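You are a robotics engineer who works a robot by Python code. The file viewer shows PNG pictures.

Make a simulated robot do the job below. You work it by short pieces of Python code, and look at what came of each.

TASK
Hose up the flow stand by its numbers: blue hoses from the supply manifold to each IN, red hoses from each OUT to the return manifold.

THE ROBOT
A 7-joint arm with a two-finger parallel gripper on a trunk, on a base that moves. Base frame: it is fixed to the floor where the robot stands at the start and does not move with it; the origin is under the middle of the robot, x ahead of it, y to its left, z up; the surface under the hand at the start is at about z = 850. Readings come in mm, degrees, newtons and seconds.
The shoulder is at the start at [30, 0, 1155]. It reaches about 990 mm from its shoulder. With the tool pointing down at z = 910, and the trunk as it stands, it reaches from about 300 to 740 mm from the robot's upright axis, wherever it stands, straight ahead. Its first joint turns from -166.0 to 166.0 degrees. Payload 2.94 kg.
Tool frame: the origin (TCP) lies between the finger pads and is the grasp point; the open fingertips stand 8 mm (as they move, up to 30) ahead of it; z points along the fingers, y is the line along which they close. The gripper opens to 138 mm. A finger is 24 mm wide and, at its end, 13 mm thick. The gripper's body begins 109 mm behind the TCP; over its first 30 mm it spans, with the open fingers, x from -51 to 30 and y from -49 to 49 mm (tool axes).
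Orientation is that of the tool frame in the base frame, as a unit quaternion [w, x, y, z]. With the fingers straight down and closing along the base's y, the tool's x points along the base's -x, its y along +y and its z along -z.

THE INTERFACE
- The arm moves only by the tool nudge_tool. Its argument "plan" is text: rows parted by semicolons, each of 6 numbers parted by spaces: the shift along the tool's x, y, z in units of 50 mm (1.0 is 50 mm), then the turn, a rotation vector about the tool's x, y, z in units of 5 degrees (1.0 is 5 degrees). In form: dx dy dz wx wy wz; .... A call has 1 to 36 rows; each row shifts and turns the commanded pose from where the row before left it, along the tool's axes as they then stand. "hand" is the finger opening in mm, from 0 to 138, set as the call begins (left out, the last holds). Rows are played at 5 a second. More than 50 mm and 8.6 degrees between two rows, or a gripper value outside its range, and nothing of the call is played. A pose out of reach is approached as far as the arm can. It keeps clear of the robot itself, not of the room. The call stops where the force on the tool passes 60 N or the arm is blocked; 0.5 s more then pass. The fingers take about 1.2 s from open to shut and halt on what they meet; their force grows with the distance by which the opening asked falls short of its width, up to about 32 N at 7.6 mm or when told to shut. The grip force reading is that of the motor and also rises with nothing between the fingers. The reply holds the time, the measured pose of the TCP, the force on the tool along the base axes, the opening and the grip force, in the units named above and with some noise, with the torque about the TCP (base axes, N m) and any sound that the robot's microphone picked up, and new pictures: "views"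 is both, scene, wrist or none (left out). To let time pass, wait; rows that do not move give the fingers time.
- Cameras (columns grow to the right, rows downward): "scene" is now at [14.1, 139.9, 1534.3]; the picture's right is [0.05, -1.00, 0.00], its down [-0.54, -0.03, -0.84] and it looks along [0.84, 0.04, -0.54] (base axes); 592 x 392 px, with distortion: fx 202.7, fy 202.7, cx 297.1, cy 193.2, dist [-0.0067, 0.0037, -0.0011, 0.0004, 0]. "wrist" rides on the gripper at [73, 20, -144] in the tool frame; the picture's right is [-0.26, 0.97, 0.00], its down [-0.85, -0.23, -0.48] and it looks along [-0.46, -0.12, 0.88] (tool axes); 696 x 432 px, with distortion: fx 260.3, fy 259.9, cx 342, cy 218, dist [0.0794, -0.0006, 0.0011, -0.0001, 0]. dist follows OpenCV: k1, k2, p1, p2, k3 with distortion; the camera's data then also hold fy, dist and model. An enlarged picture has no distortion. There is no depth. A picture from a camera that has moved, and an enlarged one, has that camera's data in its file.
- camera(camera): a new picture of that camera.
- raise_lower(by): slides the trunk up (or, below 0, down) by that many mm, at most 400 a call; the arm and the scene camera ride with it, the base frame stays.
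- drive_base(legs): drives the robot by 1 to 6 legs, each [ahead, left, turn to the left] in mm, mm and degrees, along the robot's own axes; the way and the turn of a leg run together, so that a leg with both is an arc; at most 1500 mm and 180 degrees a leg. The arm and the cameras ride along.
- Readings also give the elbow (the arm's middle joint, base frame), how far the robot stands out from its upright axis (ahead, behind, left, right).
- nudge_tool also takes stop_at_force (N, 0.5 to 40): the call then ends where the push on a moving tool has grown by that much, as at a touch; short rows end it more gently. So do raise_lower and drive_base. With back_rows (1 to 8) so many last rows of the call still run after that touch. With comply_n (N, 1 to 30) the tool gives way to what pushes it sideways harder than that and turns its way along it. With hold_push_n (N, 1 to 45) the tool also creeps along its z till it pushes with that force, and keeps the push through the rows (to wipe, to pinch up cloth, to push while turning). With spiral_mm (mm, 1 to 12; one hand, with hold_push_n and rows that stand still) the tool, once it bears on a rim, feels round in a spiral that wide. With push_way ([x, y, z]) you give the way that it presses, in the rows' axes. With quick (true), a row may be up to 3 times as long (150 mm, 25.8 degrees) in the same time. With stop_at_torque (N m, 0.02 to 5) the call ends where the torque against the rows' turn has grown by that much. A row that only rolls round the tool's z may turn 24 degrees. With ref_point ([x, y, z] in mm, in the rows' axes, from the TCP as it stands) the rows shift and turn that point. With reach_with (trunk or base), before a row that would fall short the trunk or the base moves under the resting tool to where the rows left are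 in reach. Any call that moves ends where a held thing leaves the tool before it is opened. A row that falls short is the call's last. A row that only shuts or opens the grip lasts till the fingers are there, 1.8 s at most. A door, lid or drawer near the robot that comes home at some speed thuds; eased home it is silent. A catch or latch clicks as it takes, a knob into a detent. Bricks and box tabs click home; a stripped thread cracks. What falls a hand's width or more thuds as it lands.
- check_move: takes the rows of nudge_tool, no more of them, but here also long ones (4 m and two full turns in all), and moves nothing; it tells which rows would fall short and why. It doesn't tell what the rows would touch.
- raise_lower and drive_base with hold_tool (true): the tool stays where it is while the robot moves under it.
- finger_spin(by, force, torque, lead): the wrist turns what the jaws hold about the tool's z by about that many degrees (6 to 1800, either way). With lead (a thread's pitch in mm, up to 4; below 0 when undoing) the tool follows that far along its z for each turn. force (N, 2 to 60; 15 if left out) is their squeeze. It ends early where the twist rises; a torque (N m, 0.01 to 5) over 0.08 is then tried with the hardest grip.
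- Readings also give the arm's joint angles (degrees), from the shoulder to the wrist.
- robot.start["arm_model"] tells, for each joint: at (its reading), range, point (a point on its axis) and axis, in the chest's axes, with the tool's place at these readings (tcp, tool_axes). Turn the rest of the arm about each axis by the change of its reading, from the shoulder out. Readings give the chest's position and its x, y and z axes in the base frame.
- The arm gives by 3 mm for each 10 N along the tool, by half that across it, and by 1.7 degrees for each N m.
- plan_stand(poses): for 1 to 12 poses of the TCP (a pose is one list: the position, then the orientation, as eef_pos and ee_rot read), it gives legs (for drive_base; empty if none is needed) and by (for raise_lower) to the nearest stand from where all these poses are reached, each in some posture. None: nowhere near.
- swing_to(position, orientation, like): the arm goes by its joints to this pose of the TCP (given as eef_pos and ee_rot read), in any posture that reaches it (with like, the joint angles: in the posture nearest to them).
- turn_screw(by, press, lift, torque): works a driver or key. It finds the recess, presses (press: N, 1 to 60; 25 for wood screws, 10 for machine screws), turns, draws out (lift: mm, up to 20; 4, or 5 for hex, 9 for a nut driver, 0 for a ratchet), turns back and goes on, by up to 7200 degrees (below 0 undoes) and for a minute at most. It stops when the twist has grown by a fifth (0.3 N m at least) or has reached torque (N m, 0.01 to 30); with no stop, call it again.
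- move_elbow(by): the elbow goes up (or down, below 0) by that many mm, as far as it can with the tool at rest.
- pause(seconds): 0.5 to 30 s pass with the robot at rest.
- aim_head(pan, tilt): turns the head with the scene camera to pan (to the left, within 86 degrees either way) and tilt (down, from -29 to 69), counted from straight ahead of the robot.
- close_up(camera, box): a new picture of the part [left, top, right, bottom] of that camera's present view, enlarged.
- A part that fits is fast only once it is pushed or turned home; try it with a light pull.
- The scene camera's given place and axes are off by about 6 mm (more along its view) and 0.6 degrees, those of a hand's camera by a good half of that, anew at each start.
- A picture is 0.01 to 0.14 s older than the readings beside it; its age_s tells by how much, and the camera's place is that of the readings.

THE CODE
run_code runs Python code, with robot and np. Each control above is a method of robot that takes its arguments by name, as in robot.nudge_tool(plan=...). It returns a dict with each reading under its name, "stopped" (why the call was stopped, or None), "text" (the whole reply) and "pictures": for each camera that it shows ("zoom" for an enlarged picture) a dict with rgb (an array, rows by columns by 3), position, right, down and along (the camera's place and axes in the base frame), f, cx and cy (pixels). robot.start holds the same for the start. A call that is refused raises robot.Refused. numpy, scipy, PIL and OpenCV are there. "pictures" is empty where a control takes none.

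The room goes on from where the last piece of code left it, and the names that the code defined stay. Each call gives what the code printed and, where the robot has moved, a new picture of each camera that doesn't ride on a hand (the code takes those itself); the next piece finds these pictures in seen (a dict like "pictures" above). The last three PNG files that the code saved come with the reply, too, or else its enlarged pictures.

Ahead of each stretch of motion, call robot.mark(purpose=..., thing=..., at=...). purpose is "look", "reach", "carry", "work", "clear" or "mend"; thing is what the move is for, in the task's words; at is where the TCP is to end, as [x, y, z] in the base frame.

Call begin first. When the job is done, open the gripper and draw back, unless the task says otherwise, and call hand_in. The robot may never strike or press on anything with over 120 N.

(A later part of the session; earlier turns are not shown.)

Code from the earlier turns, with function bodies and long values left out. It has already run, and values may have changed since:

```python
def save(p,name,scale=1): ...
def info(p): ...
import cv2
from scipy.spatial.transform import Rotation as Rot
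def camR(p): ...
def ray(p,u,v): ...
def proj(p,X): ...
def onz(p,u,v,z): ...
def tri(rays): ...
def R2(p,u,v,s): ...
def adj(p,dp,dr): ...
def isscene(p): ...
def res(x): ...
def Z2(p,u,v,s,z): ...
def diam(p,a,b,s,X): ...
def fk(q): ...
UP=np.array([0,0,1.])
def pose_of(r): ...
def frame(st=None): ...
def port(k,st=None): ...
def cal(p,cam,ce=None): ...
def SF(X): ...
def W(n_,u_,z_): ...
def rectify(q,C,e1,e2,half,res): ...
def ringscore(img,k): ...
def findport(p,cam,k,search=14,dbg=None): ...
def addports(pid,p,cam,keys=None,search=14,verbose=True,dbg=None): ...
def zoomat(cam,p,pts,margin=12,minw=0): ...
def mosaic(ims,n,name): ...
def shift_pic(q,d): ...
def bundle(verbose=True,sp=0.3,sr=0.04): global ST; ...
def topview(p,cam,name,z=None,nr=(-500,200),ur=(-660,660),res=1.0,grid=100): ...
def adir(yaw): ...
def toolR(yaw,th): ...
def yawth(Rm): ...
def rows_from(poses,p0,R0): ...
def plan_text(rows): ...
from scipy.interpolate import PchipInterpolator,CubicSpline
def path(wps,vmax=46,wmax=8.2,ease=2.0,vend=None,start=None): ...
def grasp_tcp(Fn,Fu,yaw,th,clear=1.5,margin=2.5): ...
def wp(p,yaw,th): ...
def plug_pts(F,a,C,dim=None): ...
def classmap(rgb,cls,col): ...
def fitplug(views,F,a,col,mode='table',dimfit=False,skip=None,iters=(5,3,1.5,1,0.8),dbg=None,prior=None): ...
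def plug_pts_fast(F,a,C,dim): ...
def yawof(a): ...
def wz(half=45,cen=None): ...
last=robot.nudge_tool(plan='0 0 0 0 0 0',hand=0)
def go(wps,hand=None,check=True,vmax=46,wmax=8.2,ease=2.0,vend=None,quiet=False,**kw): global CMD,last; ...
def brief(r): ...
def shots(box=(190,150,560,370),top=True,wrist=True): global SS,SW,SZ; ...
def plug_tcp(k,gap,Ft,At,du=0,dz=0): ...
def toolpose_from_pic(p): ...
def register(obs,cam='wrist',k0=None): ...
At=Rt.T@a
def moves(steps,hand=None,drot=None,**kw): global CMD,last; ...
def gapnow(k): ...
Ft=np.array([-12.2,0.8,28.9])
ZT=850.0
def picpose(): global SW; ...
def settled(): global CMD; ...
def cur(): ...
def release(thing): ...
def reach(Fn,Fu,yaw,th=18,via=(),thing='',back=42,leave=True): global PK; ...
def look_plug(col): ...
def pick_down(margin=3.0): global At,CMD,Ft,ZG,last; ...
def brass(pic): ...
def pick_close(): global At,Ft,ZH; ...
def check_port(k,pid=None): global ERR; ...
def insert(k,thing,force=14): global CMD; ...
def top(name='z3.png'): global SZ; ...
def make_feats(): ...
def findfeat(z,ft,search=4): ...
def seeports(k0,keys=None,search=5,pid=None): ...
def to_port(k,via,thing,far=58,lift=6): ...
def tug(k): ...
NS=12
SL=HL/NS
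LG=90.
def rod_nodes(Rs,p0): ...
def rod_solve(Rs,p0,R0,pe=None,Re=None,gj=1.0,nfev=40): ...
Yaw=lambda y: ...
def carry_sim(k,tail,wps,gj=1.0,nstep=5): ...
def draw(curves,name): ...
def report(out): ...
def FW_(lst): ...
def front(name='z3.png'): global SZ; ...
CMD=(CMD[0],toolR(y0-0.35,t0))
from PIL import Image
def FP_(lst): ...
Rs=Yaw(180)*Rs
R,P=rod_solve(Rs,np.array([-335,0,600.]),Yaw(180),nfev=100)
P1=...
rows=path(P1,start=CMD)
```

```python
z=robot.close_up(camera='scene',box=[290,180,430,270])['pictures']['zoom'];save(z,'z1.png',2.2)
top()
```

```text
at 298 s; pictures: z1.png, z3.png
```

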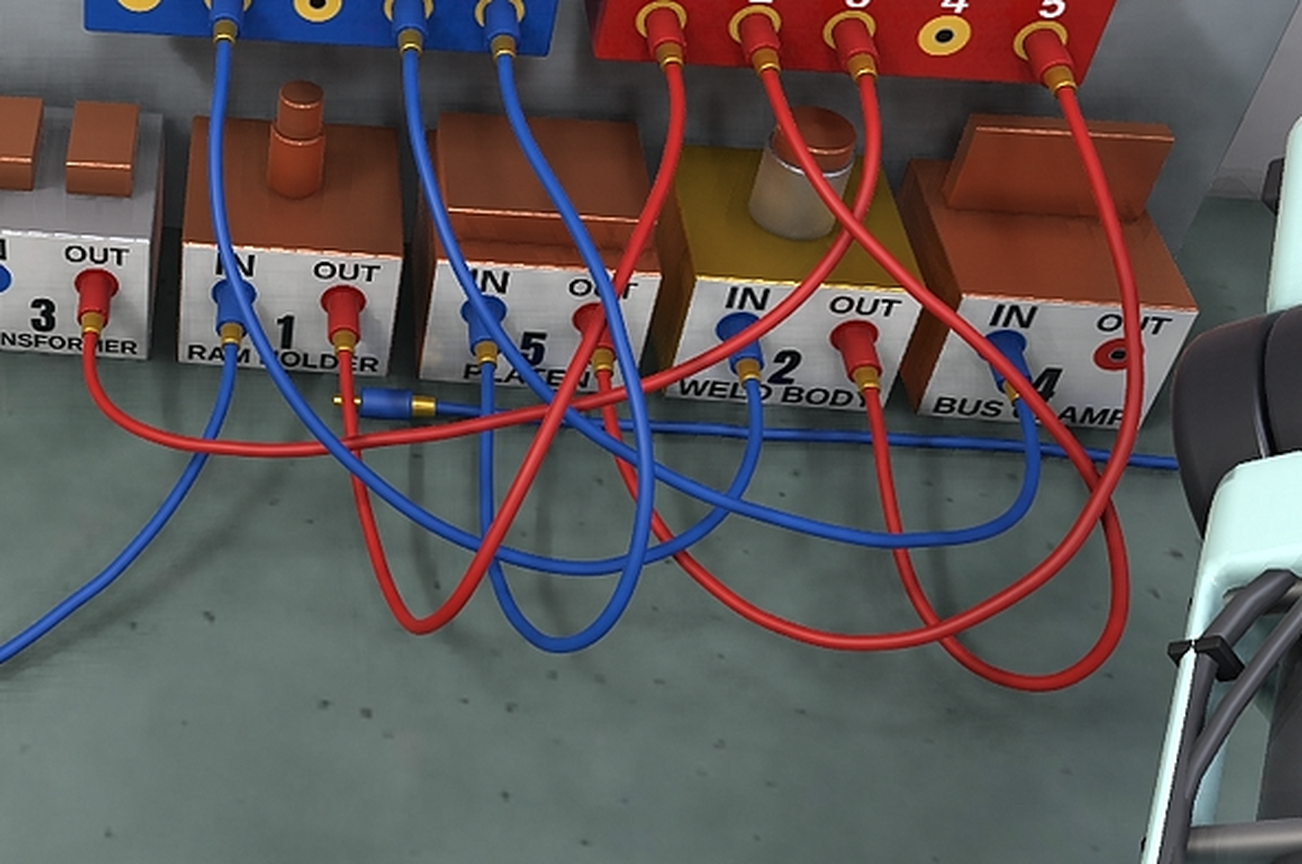

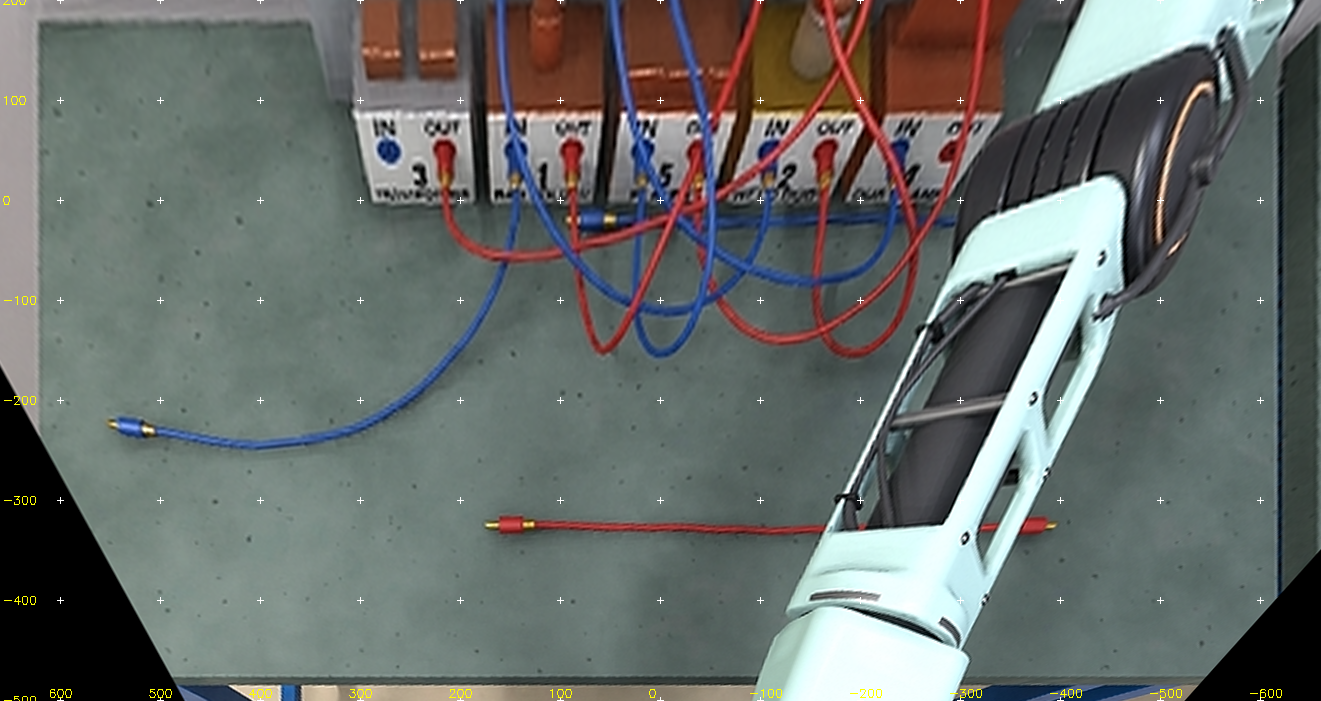

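```python
robot.mark(purpose='carry',thing='blue hose to IN 3',at=W(*plug_tcp('I3',0,Ft,At)[:3]).round().tolist())
go(P1)
shots(box=(150,60,590,390))
z=wz();print(np.array(brass(ZH)),np.array(brass(z)))
```

```text
t 304.0 stop None F [0.6, 0.2, -0.3] T [0.02, -0.03, -0.02] open 14.7 grip 31.9 q [-30.8, -13.3, -12.2, 82.5, -9.4, 91.0, 16.8] chest z 1153.2
   stand frame [-288.8   58.6 1411.8] [-0.2 20.5] asked [-293.9   59.5 1410.3    0.    21. ] rows 29
[[5244.   346.5  179.8  120.   223. ]
 [ 172.   228.9  322.9  312.   331. ]
 [ 552.   406.   350.5  335.   366. ]] [[  261.    155.      7.4     0.     16. ]
 [  188.    693.5    22.3     0.     58. ]
 [  411.     68.4    30.3    17.     42. ]
 [17745.    550.2    53.3     0.    127. ]
 [  315.    342.4    60.8    40.     74. ]
 [ 5684.    407.1    68.6    12.    135. ]
 [  878.    274.4    74.5    52.     95. ]
 [  375.    652.1   108.     95.    119. ]
 [13233.    204.6   120.3     0.    235. ]
 [  196.    496.7   148.3   136.    159. ]
 [ 9581.    337.8   153.3    73.    223. ]
 [  314.    657.5   155.6   141.    164. ]
 [  827.    579.    170.2   156.    184. ]
 [15293.     47.2   177.6    57.    283. ]
 [ 5599.    141.4   183.4   105.    254. ]
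 [  527.    155.2   279.5   261.    293. ]
 [ 1004.     83.4   294.6   278.    311. ]
 [  504.     19.7   314.7   296.    328. ]
 [  585.    406.5   350.4   334.    365. ]]
at 308 s; pictures: scene, z1.png, z2.png
```

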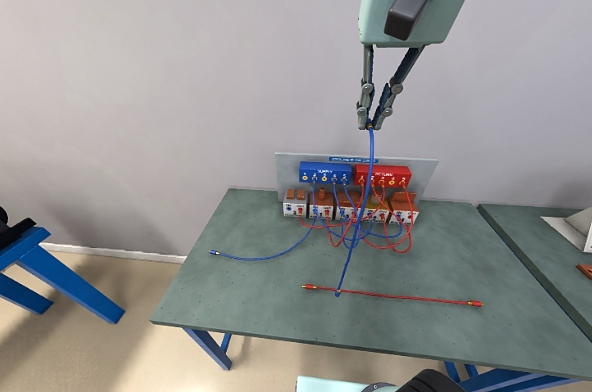

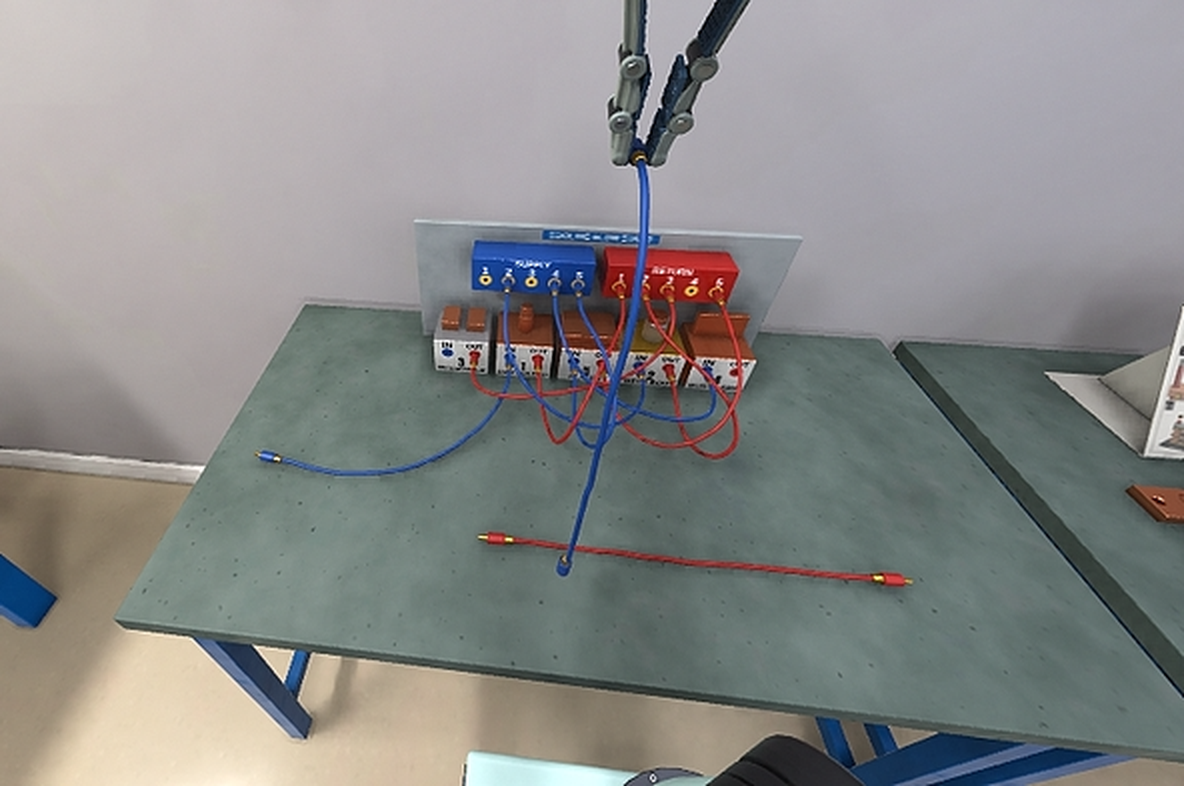

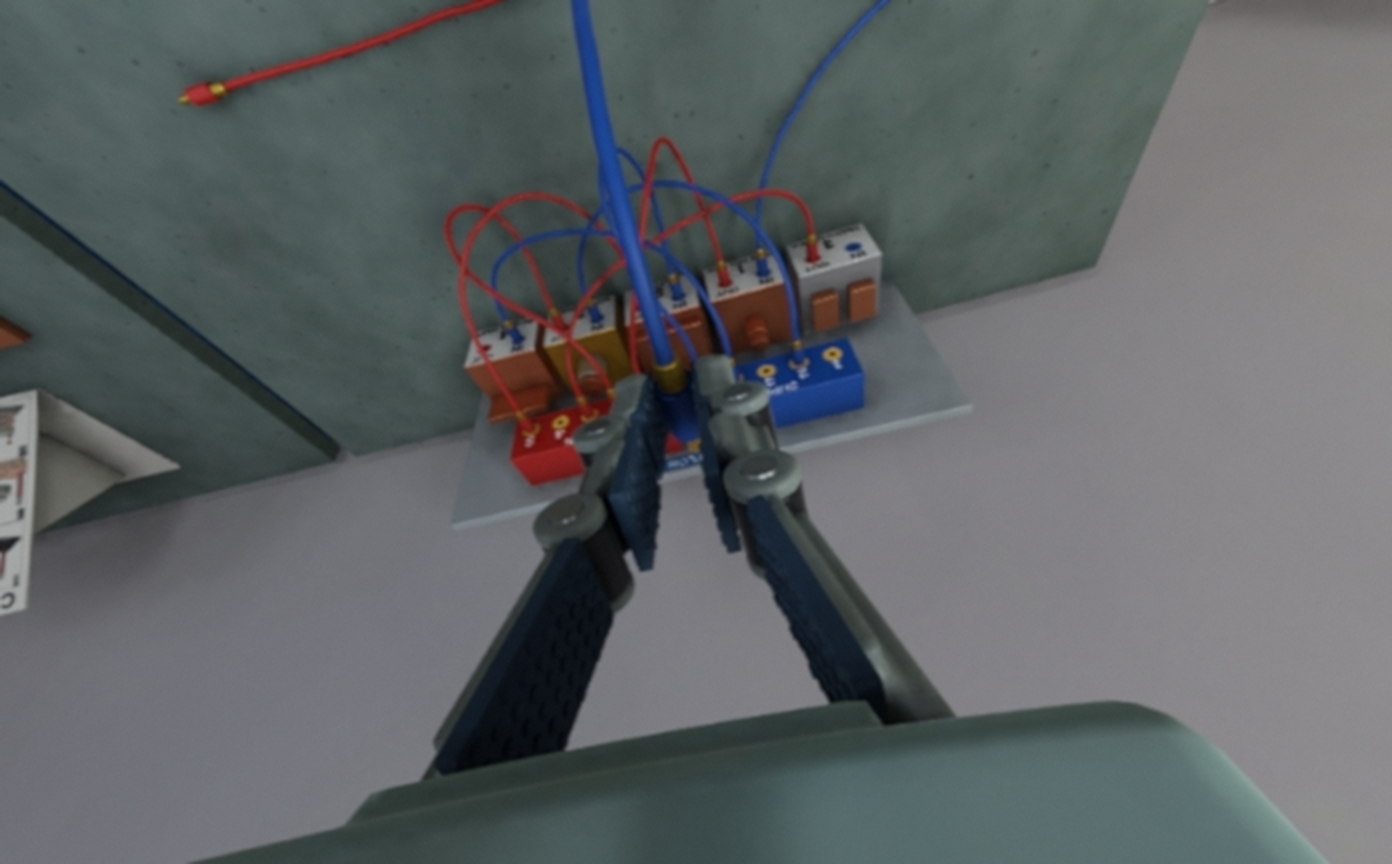

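```python
from scipy.optimize import minimize
def lay_sim(P,Ks,mu=0.7,LG=100.,mp=80.,nstep=8):
    # nodes: 0 sleeve front,1 ferrule end, ... flex ..., last = tail sleeve front
    N=len(P);L=np.r_[36,[39]*12,36.];EI=LG**3;m=np.r_[0,np.full(12,39.),39+mp/2,mp/2]
    K=np.array(Ks,float);f=PchipInterpolator(np.arange(len(K)),K);Nf=np.zeros(N);out=[]
    for s in np.linspace(0,len(K)-1,(len(K)-1)*nstep+1):
        q=f(s);a=np.array([np.cos(np.radians(q[3])),np.sin(np.radians(q[3])),0]);fix=np.array([q[:3],q[:3]-36*a]);P0=P.copy()
        for it in range(2):
            def E(x):
                X=np.vstack([fix,x.reshape(-1,3)]);g=np.zeros_like(X);d=np.diff(X,axis=0);l=np.linalg.norm(d,axis=1);t=d/l[:,None]
                ks=400.;e=0.5*ks*np.sum((l-L)**2);gd=ks*(l-L)[:,None]*t
                kb=np.full(N-2,EI/39);kb[[0,-1]]*=2;c=np.sum(t[1:]*t[:-1],axis=1);e+=np.sum(kb*(1-c))
                gd[1:]-=kb[:,None]*(t[:-1]-c[:,None]*t[1:])/l[1:,None];gd[:-1]-=kb[:,None]*(t[1:]-c[:,None]*t[:-1])/l[:-1,None]
                g[1:]+=gd;g[:-1]-=gd;e+=m@X[:,2];g[:,2]+=m
                pen=np.minimum(X[:,2]-4,0);e+=0.5*60*np.sum(pen**2);g[:,2]+=60*pen
                dx=(X-P0)[:,:2];r=np.sqrt(np.sum(dx**2,axis=1)+0.04);e+=mu*np.sum(Nf*r);g[:,:2]+=(mu*Nf/r)[:,None]*dx
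                return e,g[2:].ravel()
            r=minimize(E,P[2:].ravel(),jac=True,method='L-BFGS-B',options=dict(maxiter=1500,ftol=1e-13,gtol=1e-3));P=np.vstack([fix,r.x.reshape(-1,3)]);Nf=0.5*Nf+0.5*-60*np.minimum(P[:,2]-4,0)
        out.append(P)
    return out
P=np.array([[-270,60,535],[-306,60,535]]+[[-330-5*i,60,510-38*i] for i in range(13)],float)
import time
ims=[]
for Ks in ([(-270,60,535,0),(-235,140,420,8),(-150,255,250,10),(-58,262,56,0),(0,262,50,0)],
           [(-270,60,535,0),(-265,60,480,8),(-220,140,350,20),(-130,250,180,15),(-58,262,56,0),(0,262,50,0)],
           [(-270,60,535,0),(-250,100,470,15),(-200,220,330,30),(-115,280,170,15),(-58,262,56,0),(0,262,50,0)]):
    im=np.full((560,700,3),255,np.uint8);px=lambda X:(int(500-X[1]),int(30-X[0]))
    cv2.line(im,px((-477,500)),px((-477,-200)),(0,0,0),1);cv2.line(im,px((-325,175)),px((-325,-200)),(255,0,0),2)
    for mu,col in((0.35,(0,150,0)),(0.9,(0,0,255))):
        t0=time.time();o=lay_sim(P,Ks,mu,nstep=6);print(mu,o[0][-1].round(),o[-1][-1].round(),round(time.time()-t0,1))
        cv2.polylines(im,[np.array([px(x) for x in o[-1]])],False,col,2);cv2.polylines(im,[np.array([px(x[-1]) for x in o])],False,col,1)
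    ims.append(im[:,150:620])
Image.fromarray(np.hstack(ims)).save('z1.png')
p,Rm=cur();print(SF(p));r=robot.camera(camera='scene');print(r.keys())
```

```text
0.35 [-366.   60.   41.] [-416.   52.    3.] 2.5
0.9 [-366.   60.   41.] [-359.   76.    3.] 2.0
0.35 [-366.   60.   41.] [-414.   30.    3.] 2.9
0.9 [-366.   60.   41.] [-364.   50.    3.] 2.4
0.35 [-366.   60.   41.] [-401.   33.    3.] 3.1
0.9 [-366.   60.   41.] [-353.   62.    3.] 2.5
[-288.8   58.4 1411.8]
dict_keys(['stopped', 'text', 'taken', 'pictures'])
at 310 s; pictures: z1.png
```

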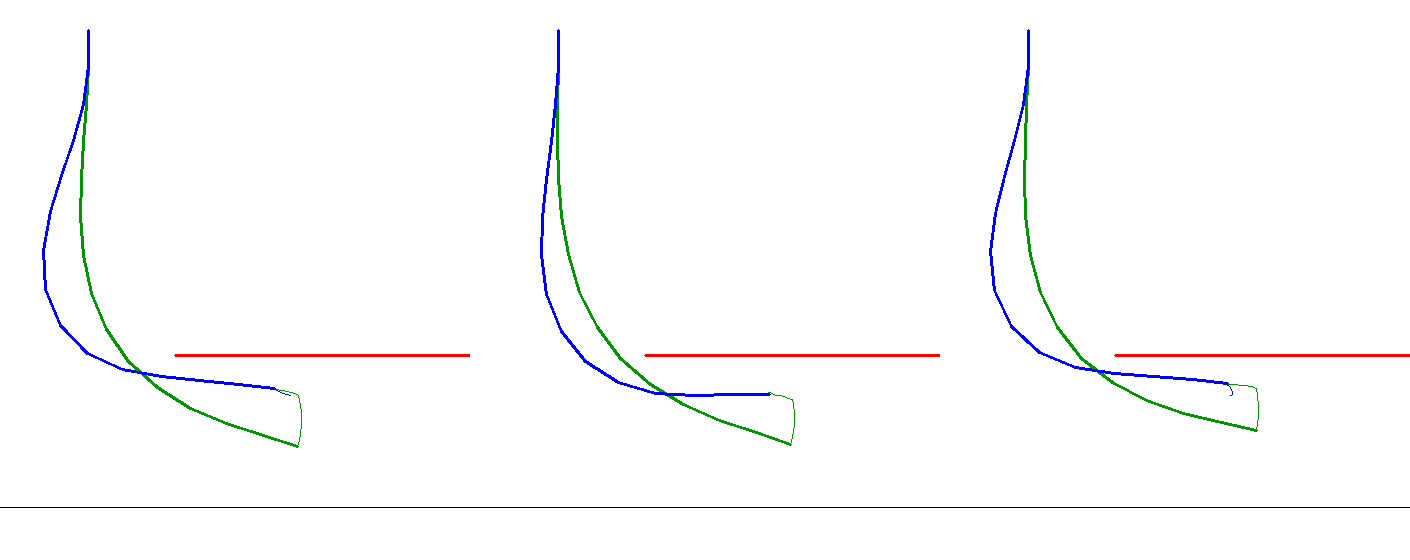

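```python
CMD=None
to_port('I3',FW_([(-250,100,470,12),(-200,215,330,24),(-120,275,170,12)]),'blue hose to IN 3')
check_port('I3'); top()
```

```text
t 313.7 stop None F [1.1, -0.3, -0.1] T [-0.02, -0.01, 0.02] open 14.7 grip 31.5 q [-38.1, 46.2, -15.1, 85.5, 1.8, 30.6, 27.6] chest z 1153.3
   stand frame [-46.7 264.6 929.4] [ 0.5 21.2] asked [-46.3 261.5 926.8   0.   21.1] rows 17
ports [] labels 4 offset [0.07, -0.48, 1.26] sd 0.43 median res 0.06
ferrule then [5244.   346.5  179.8  120.   223. ] now [4906.   348.   179.8  122.   222. ]
tip rel port [-8.45, 3.88, 2.97] plug yaw 0.5 pitch 0.1
at 314 s; pictures: scene, z1.png, z2.png, z3.png
```

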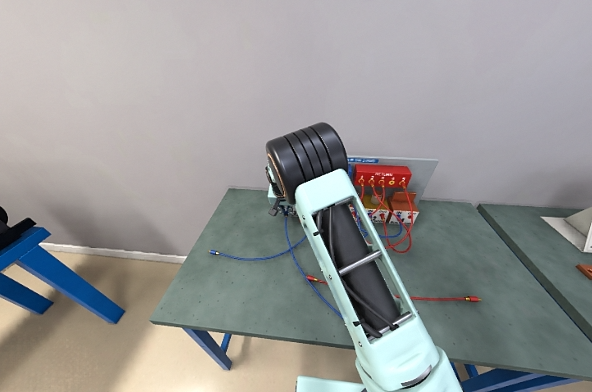

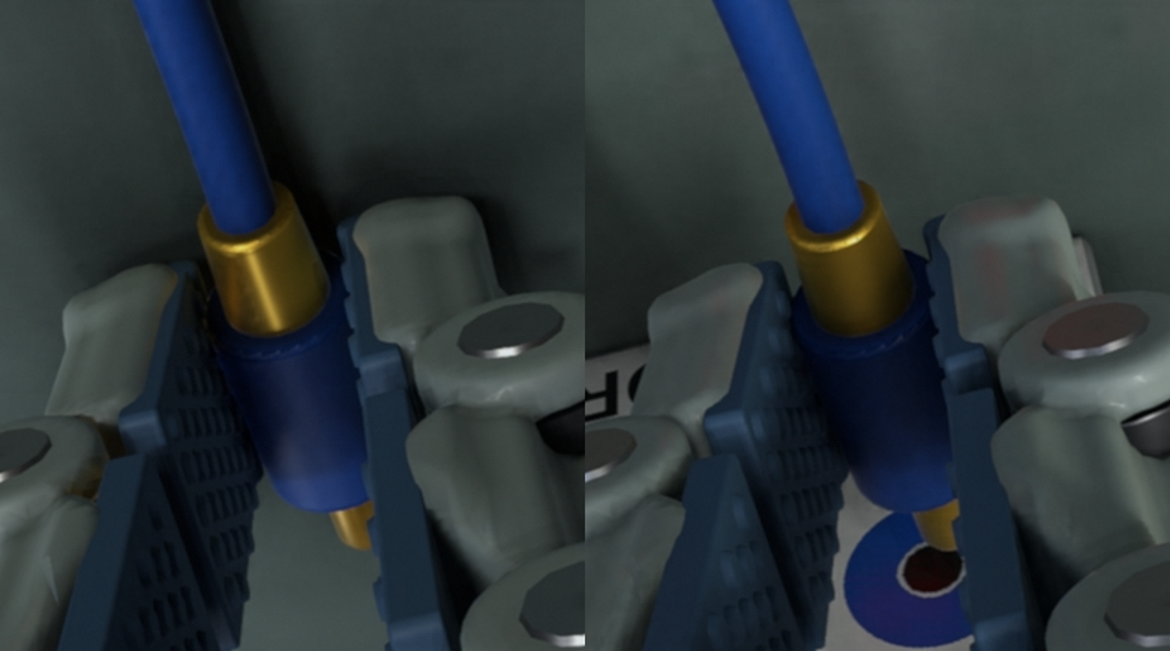

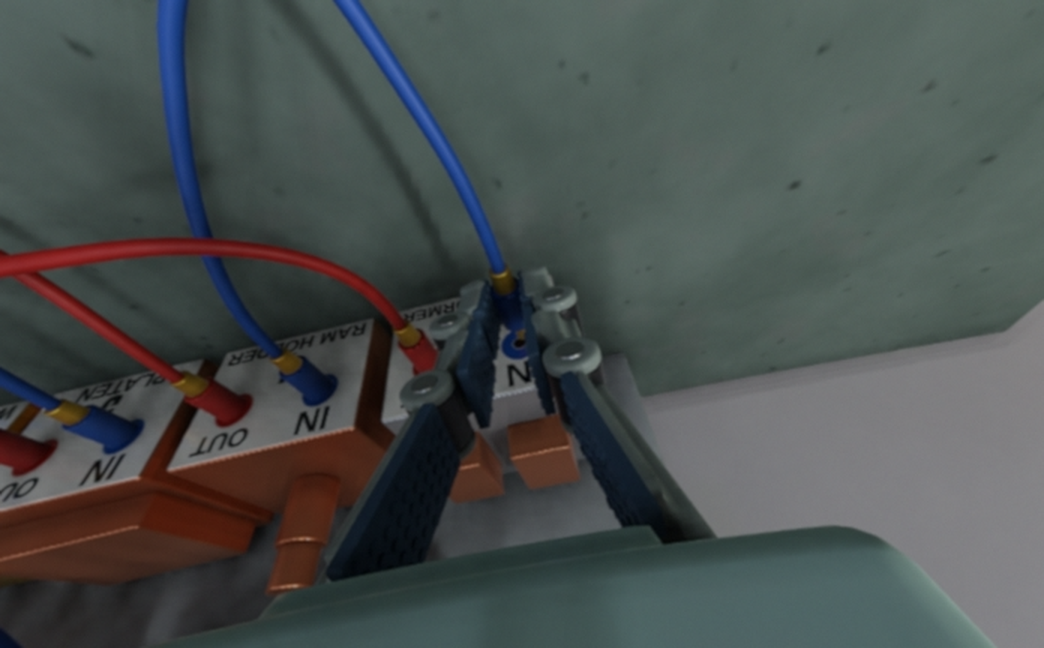

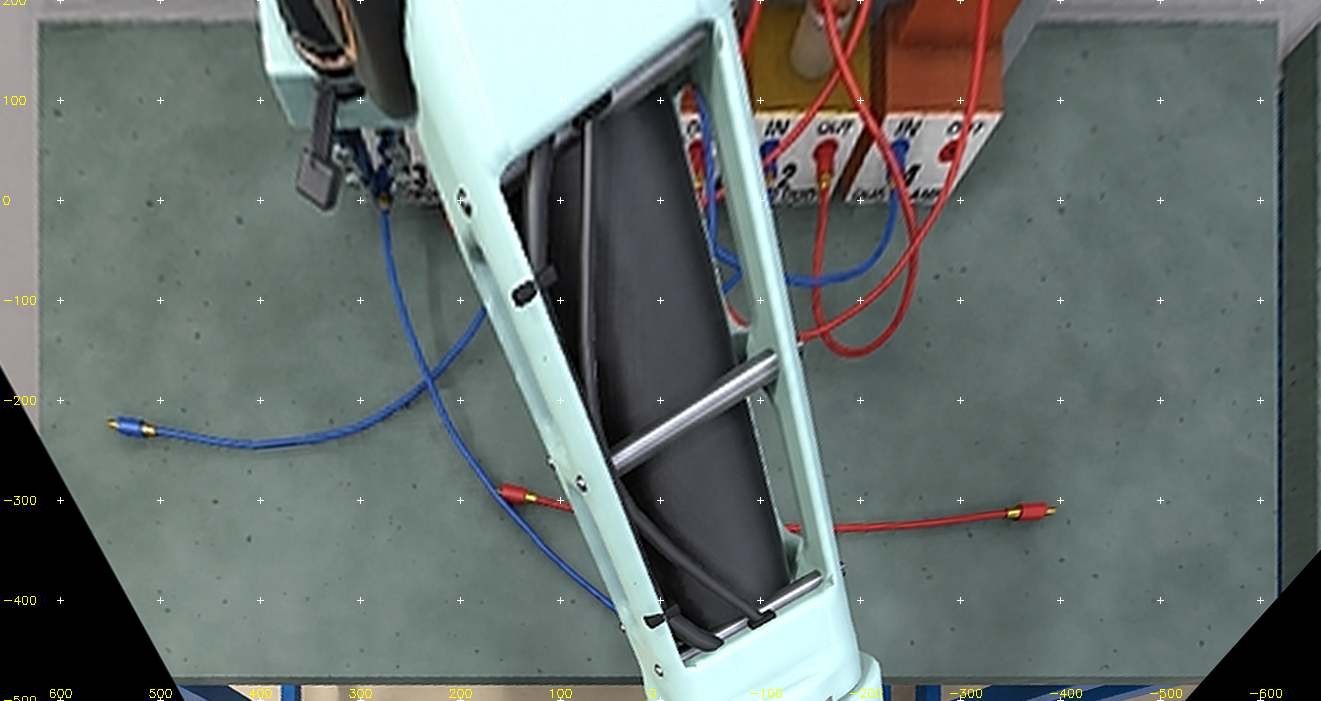

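```python
d,(pt,Rt)=seeports('I3');z=wz();q=cal(z,'wrist')
pp=proj(q,port('I3')+d)[0];print('predicted hole px',pp,'no offset',proj(q,port('I3'))[0])
tip=pt+Rt@(Ft+At*14.3);print('tip px',proj(q,tip)[0])
im=cv2.resize(z['rgb'][300:434,320:480],None,fx=6,fy=6,interpolation=cv2.INTER_CUBIC)
o,n,u=frame()
for rr in(3.4,10.5):
    c=np.array([port('I3')+d+u*rr*np.cos(a)+UP*rr*np.sin(a) for a in np.linspace(0,6.283,24)])
    for x,y in (proj(q,c)-[320,300]+0.5)*6: cv2.circle(im,(int(x),int(y)),2,(255,255,0),-1)
c=np.array([tip+u*2.5*np.cos(a)+UP*2.5*np.sin(a) for a in np.linspace(0,6.283,24)])
for x,y in (proj(q,c)-[320,300]+0.5)*6: cv2.circle(im,(int(x),int(y)),2,(0,255,0),-1)
Image.fromarray(im).save('z1.png')
z=robot.close_up(camera='scene',box=[300,270,440,370])['pictures']['zoom'];save(z,'z2.png',1.5)
```

```text
ports [] labels 4 offset [0.07, -0.48, 1.27] sd 0.43 median res 0.05
predicted hole px [400.8 380.5] no offset [402.6 373.9]
tip px [414.1 358.8]
at 314 s; pictures: z1.png, z2.png
```

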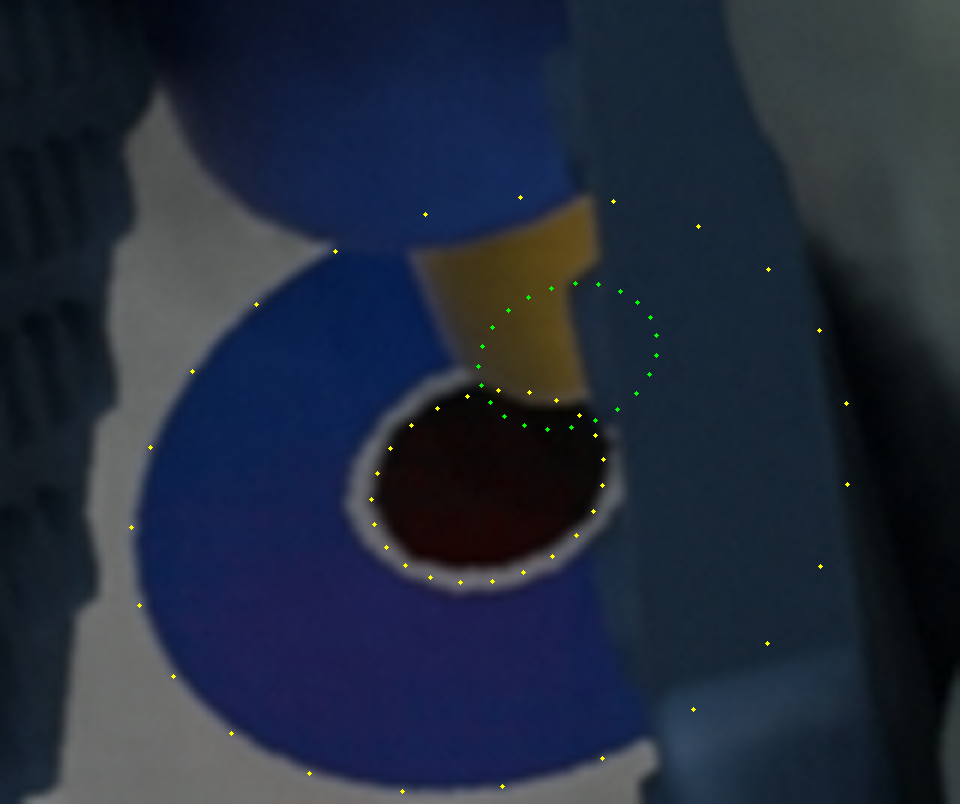

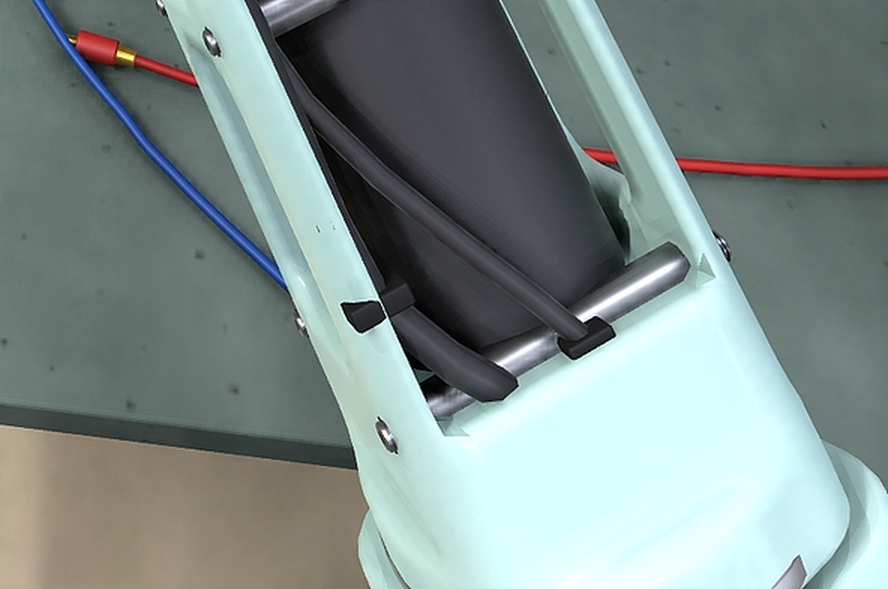

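```python
ERR[2]+=0.1
print(insert('I3','blue hose plug into IN 3') and tug('I3'))
top()
```

```text
t 317.0 stop stopped in row 12: the force on the tool changed by as much as was asked; the commanded pose now lies on the row's line, as far along as the tool got F [-3.1, -2.1, 0.3] T [-0.02, 0.11, -0.01] open 14.7 grip 31.5 q [-35.4, 49.2, -14.0, 79.7, 2.3, 33.6, 26.0] chest z 1153.3
   >> heard: snap
   F(n,u,z) [-3.6 -0.9  0.3]
ports [] labels 5 offset [-0.44, 0.1, -1.04] sd 0.34 median res 0.05
sleeve front rel port [-0.65, 0.1, -0.03]
ports [] labels 5 offset [-0.44, 0.1, -1.04] sd 0.34 median res 0.05
t 318.1 stop None F [3.3, 3.9, -1.0] T [0.08, -0.01, 0.06] open 14.7 grip 32.2 q [-35.6, 48.6, -14.1, 81.2, 2.1, 31.8, 26.0] chest z 1153.3
   >> mean force: [2.97, 4.34, -1.15]
   F(n,u,z) [ 4.4  2.6 -1. ]
ports [] labels 5 offset [0.2, -0.74, -1.18] sd 0.34 median res 0.09
pull 4.2 N, plug moved -0.12 mm
True
at 318 s; pictures: scene, z1.png, z3.png
```

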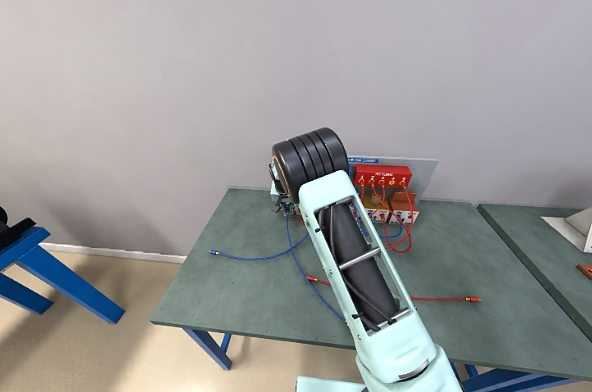

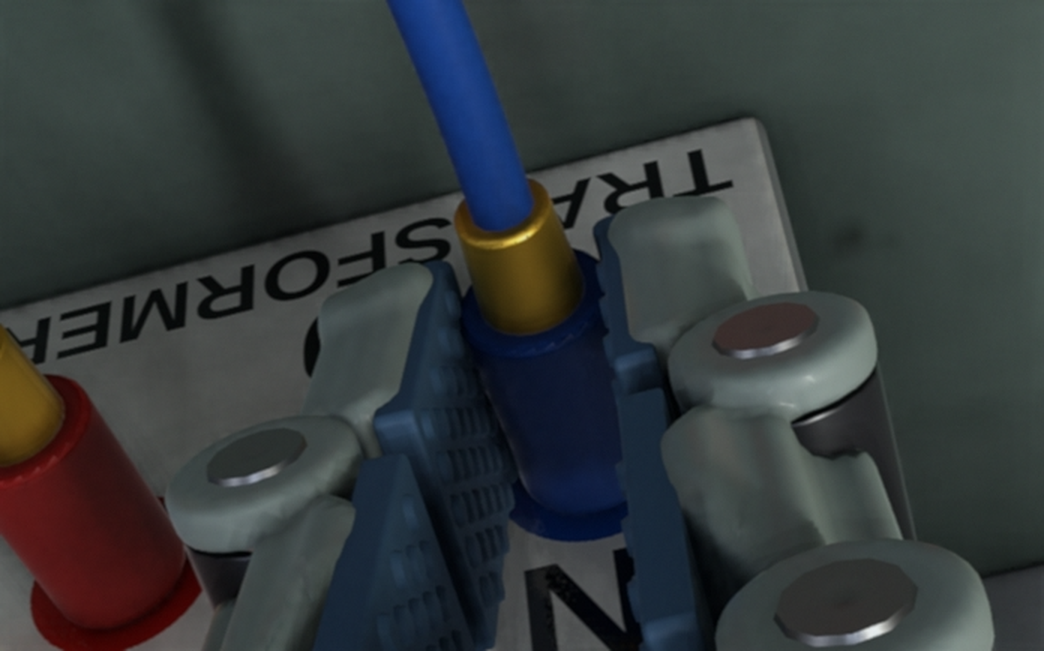

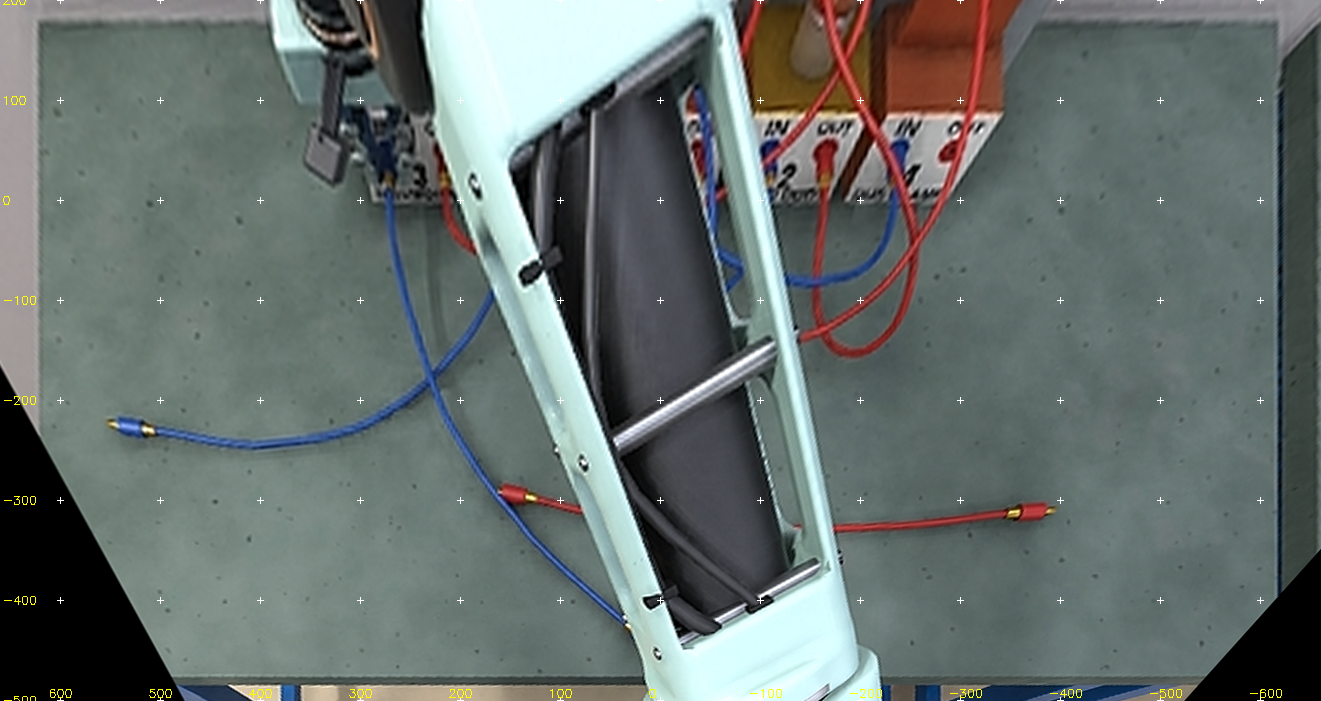

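```python
release('blue hose plug in IN 3')
reach(-445,8,-130,th=21,via=[(-110,235,1010,-25,21),(-280,150,1030,-85,21)],thing='free end of the blue hose of IN 3')
nm,er=look_plug('b'); top()
```

```text
t 319.1 stop None F [-0.4, -0.2, 0.3] T [0.0, 0.01, 0.01] open 27.9 grip 0.0 q [-35.5, 48.6, -14.0, 81.1, 2.2, 32.0, 25.9] chest z 1153.3
   >> mean force: [0.19, 0.54, -0.81]
   F(n,u,z) [-0.4 -0.1  0.3]
t 323.8 stop None F [0.8, 1.3, -0.1] T [-0.01, -0.02, 0.0] open 27.9 grip 0.1 q [-70.1, 29.5, -54.2, 139.2, 18.2, 42.3, 130.3] chest z 1155.7
   stand frame [-418.2   37.3  920.4] [-129.8   20.8] asked [-419.7   38.2  921.2 -130.    21. ] rows 21
plug [-446.8    8.5  857.4] -130.5 56 0.1
at 324 s; pictures: scene, z1.png, z2.png, z3.png
```

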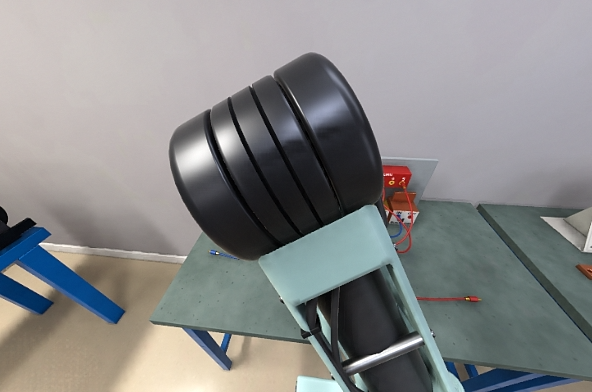

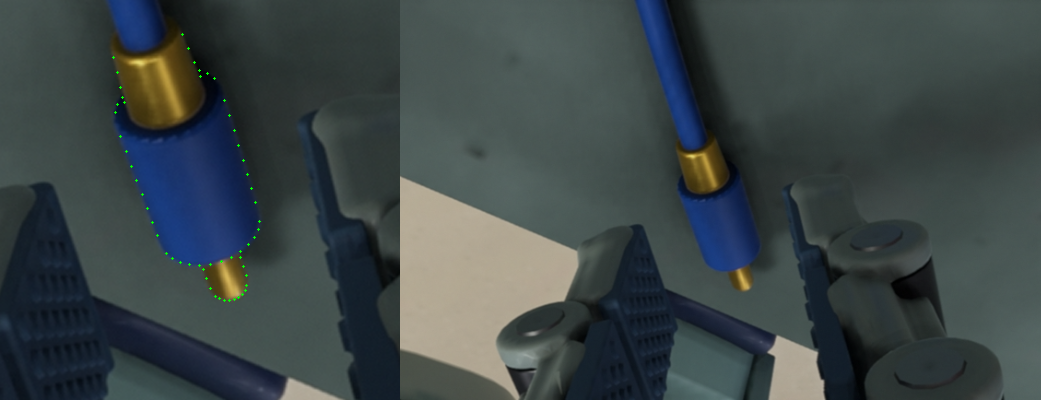

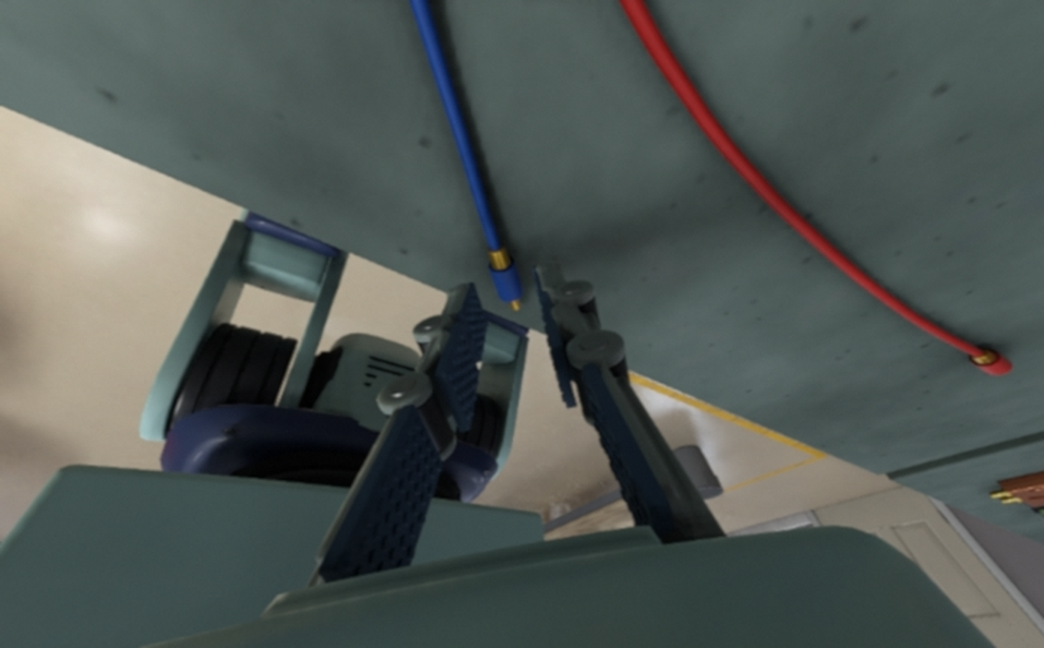

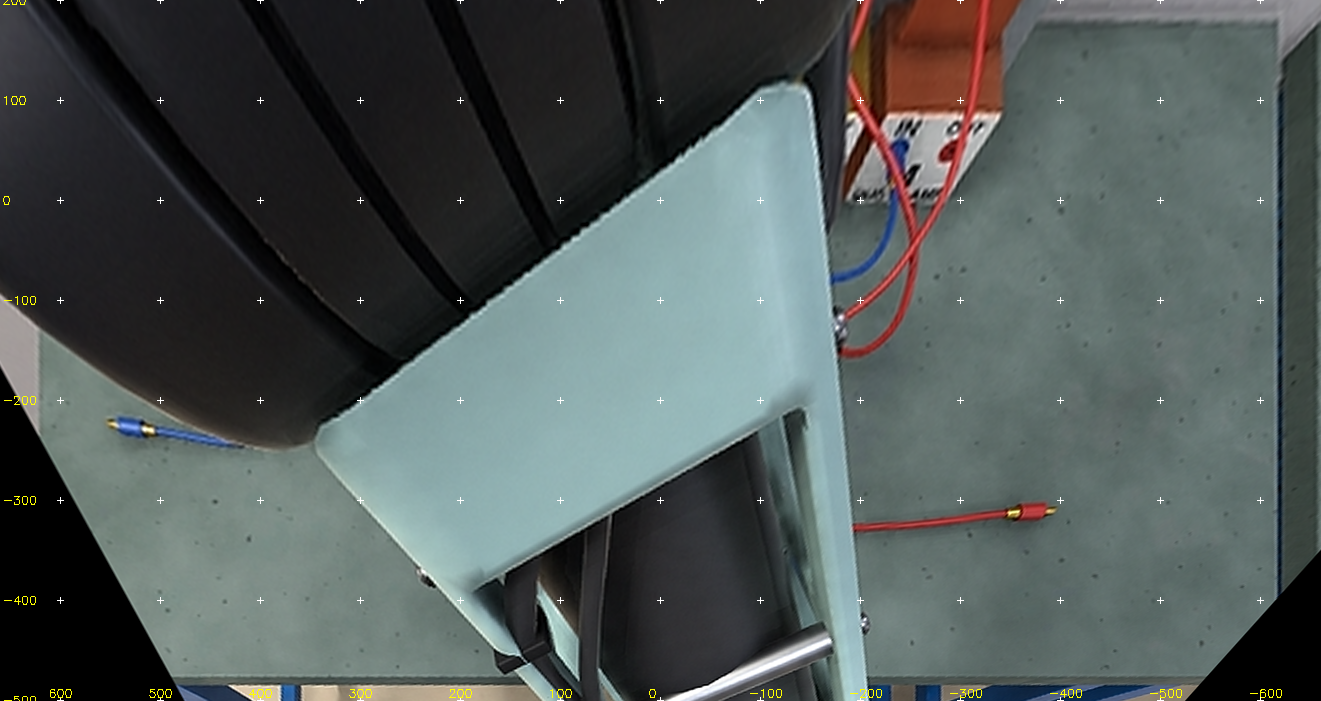

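```python
ok=pick_down(3.3) and pick_close();print(ok)
V=[(-425,10,65,-122),(-335,25,170,-85),(-205,65,230,-40),(-95,105,220,-8)]
o,Rs=carry_sim('I3',(-447,8,7,229.5),[(a,b,c,y+360) for a,b,c,y in V]+[(-18,115,204,360),(40,115,194,360)],nstep=3)
for P,q in o[::3]: print(q.round(),'min n',P[:,0].min().round(),'u range',P[:,1].min().round(),P[:,1].max().round())
print(o[-1][0].round())
```

```text
t 326.9 stop stopped in row 13: the force on the tool changed by as much as was asked; the commanded pose now lies on the row's line, as far along as the tool got F [0.4, -1.2, -0.4] T [0.03, 0.01, 0.0] open 27.9 grip 0.1 q [-63.7, 34.2, -47.1, 141.8, 24.5, 34.8, 125.5] chest z 1155.7
axis z 857.6 Ft [-14.4   0.4  32.5] [-0.934, -0.003, 0.357] margin 3.2 55 0.09
t 327.6 stop None F [-0.6, -0.1, -1.2] T [-0.02, 0.01, 0.05] open 15.0 grip 31.9 q [-63.6, 34.2, -47.1, 141.8, 24.5, 34.8, 125.5] chest z 1155.7
   >> mean force: [0.02, -0.04, -0.01]
   F(n,u,z) [-0.6  0.1 -1.2]
brass [[5217.   350.1  184.7  126.   228. ]
 [ 873.   411.4  354.4  337.   370. ]] [[5220.   350.   184.3  125.   228. ]
 [ 595.   406.8  355.5  340.   370. ]]
True
[-447.    8.    7.  230.] min n -424.0 u range 35.0 262.0
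[-425.   10.   65.  238.] min n -406.0 u range 40.0 262.0
[-335.   25.  170.  275.] min n -338.0 u range 60.0 262.0
[-205.   65.  230.  320.] min n -269.0 u range 87.0 262.0
[-95. 105. 220. 352.] min n -218.0 u range 110.0 262.0
[-18. 115. 204. 360.] min n -178.0 u range 105.0 262.0
[ 40. 115. 194. 360.] min n -151.0 u range 97.0 262.0
[[ -35.  262.   50.]
 [ -73.  260.   41.]
 [-107.  250.   25.]
 [-134.  226.   10.]
 [-150.  191.    3.]
 [-151.  153.    6.]
 [-138.  120.   24.]
 [-119.  102.   52.]
 [ -98.   97.   85.]
 [ -79.   99.  119.]
 [ -57.  105.  151.]
 [ -31.  111.  179.]
 [   5.  115.  194.]]
at 328 s; pictures: scene, z1.png, z2.png
```

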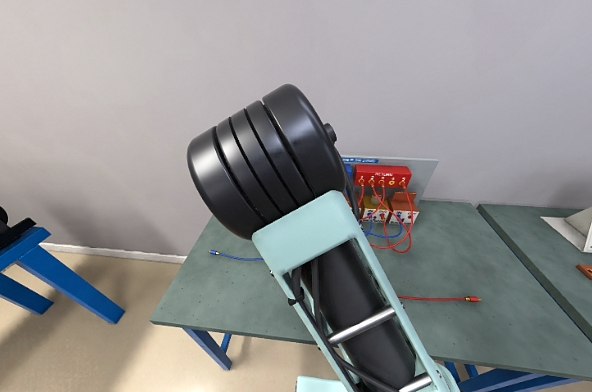

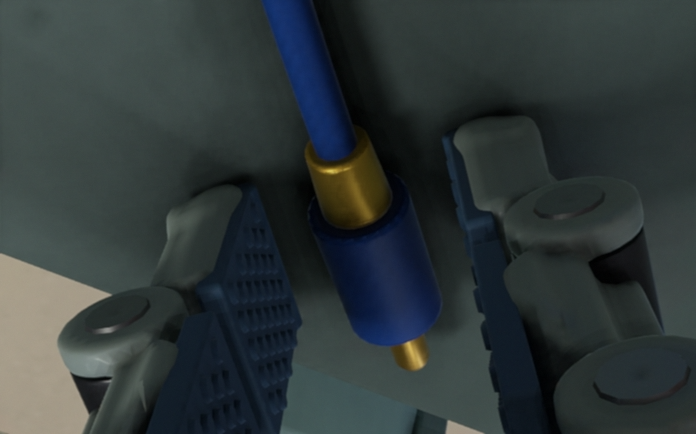

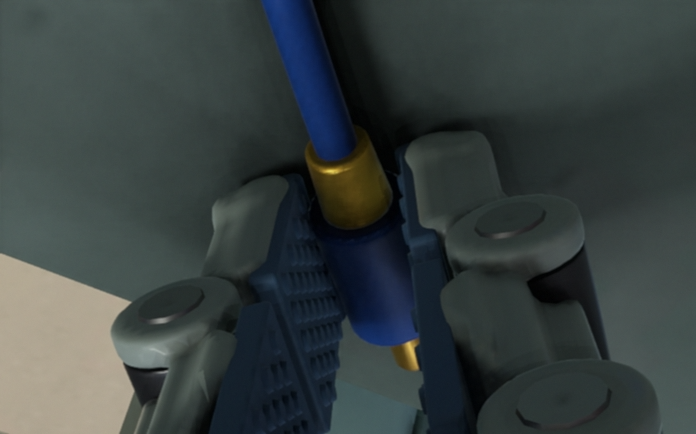

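```python
to_port('S3',FW_(V),'blue hose from IN 3 to SUPPLY 3',lift=10)
check_port('S3'); top()
```

```text
t 332.9 stop None F [-0.4, 0.6, 0.0] T [0.01, -0.04, 0.01] open 15.1 grip 31.5 q [-22.6, 33.5, -15.7, 81.7, 6.6, 45.3, 7.4] chest z 1155.6
   stand frame [  -3.8  113.7 1072. ] [-0.2 21. ] asked [  -7.3  114.5 1070.7    0.    20.9] rows 21
ports ['R4', 'S1'] labels 16 offset [-0.1, -0.07, -0.55] sd 0.08 median res 0.11
ferrule then [5220.   350.   184.3  125.   228. ] now [57433.    386.1    81.4     0.    226. ]
tip rel port [-4.34, -0.83, 3.32] plug yaw -0.2 pitch 0.1
at 333 s; pictures: scene, z1.png, z2.png, z3.png
```

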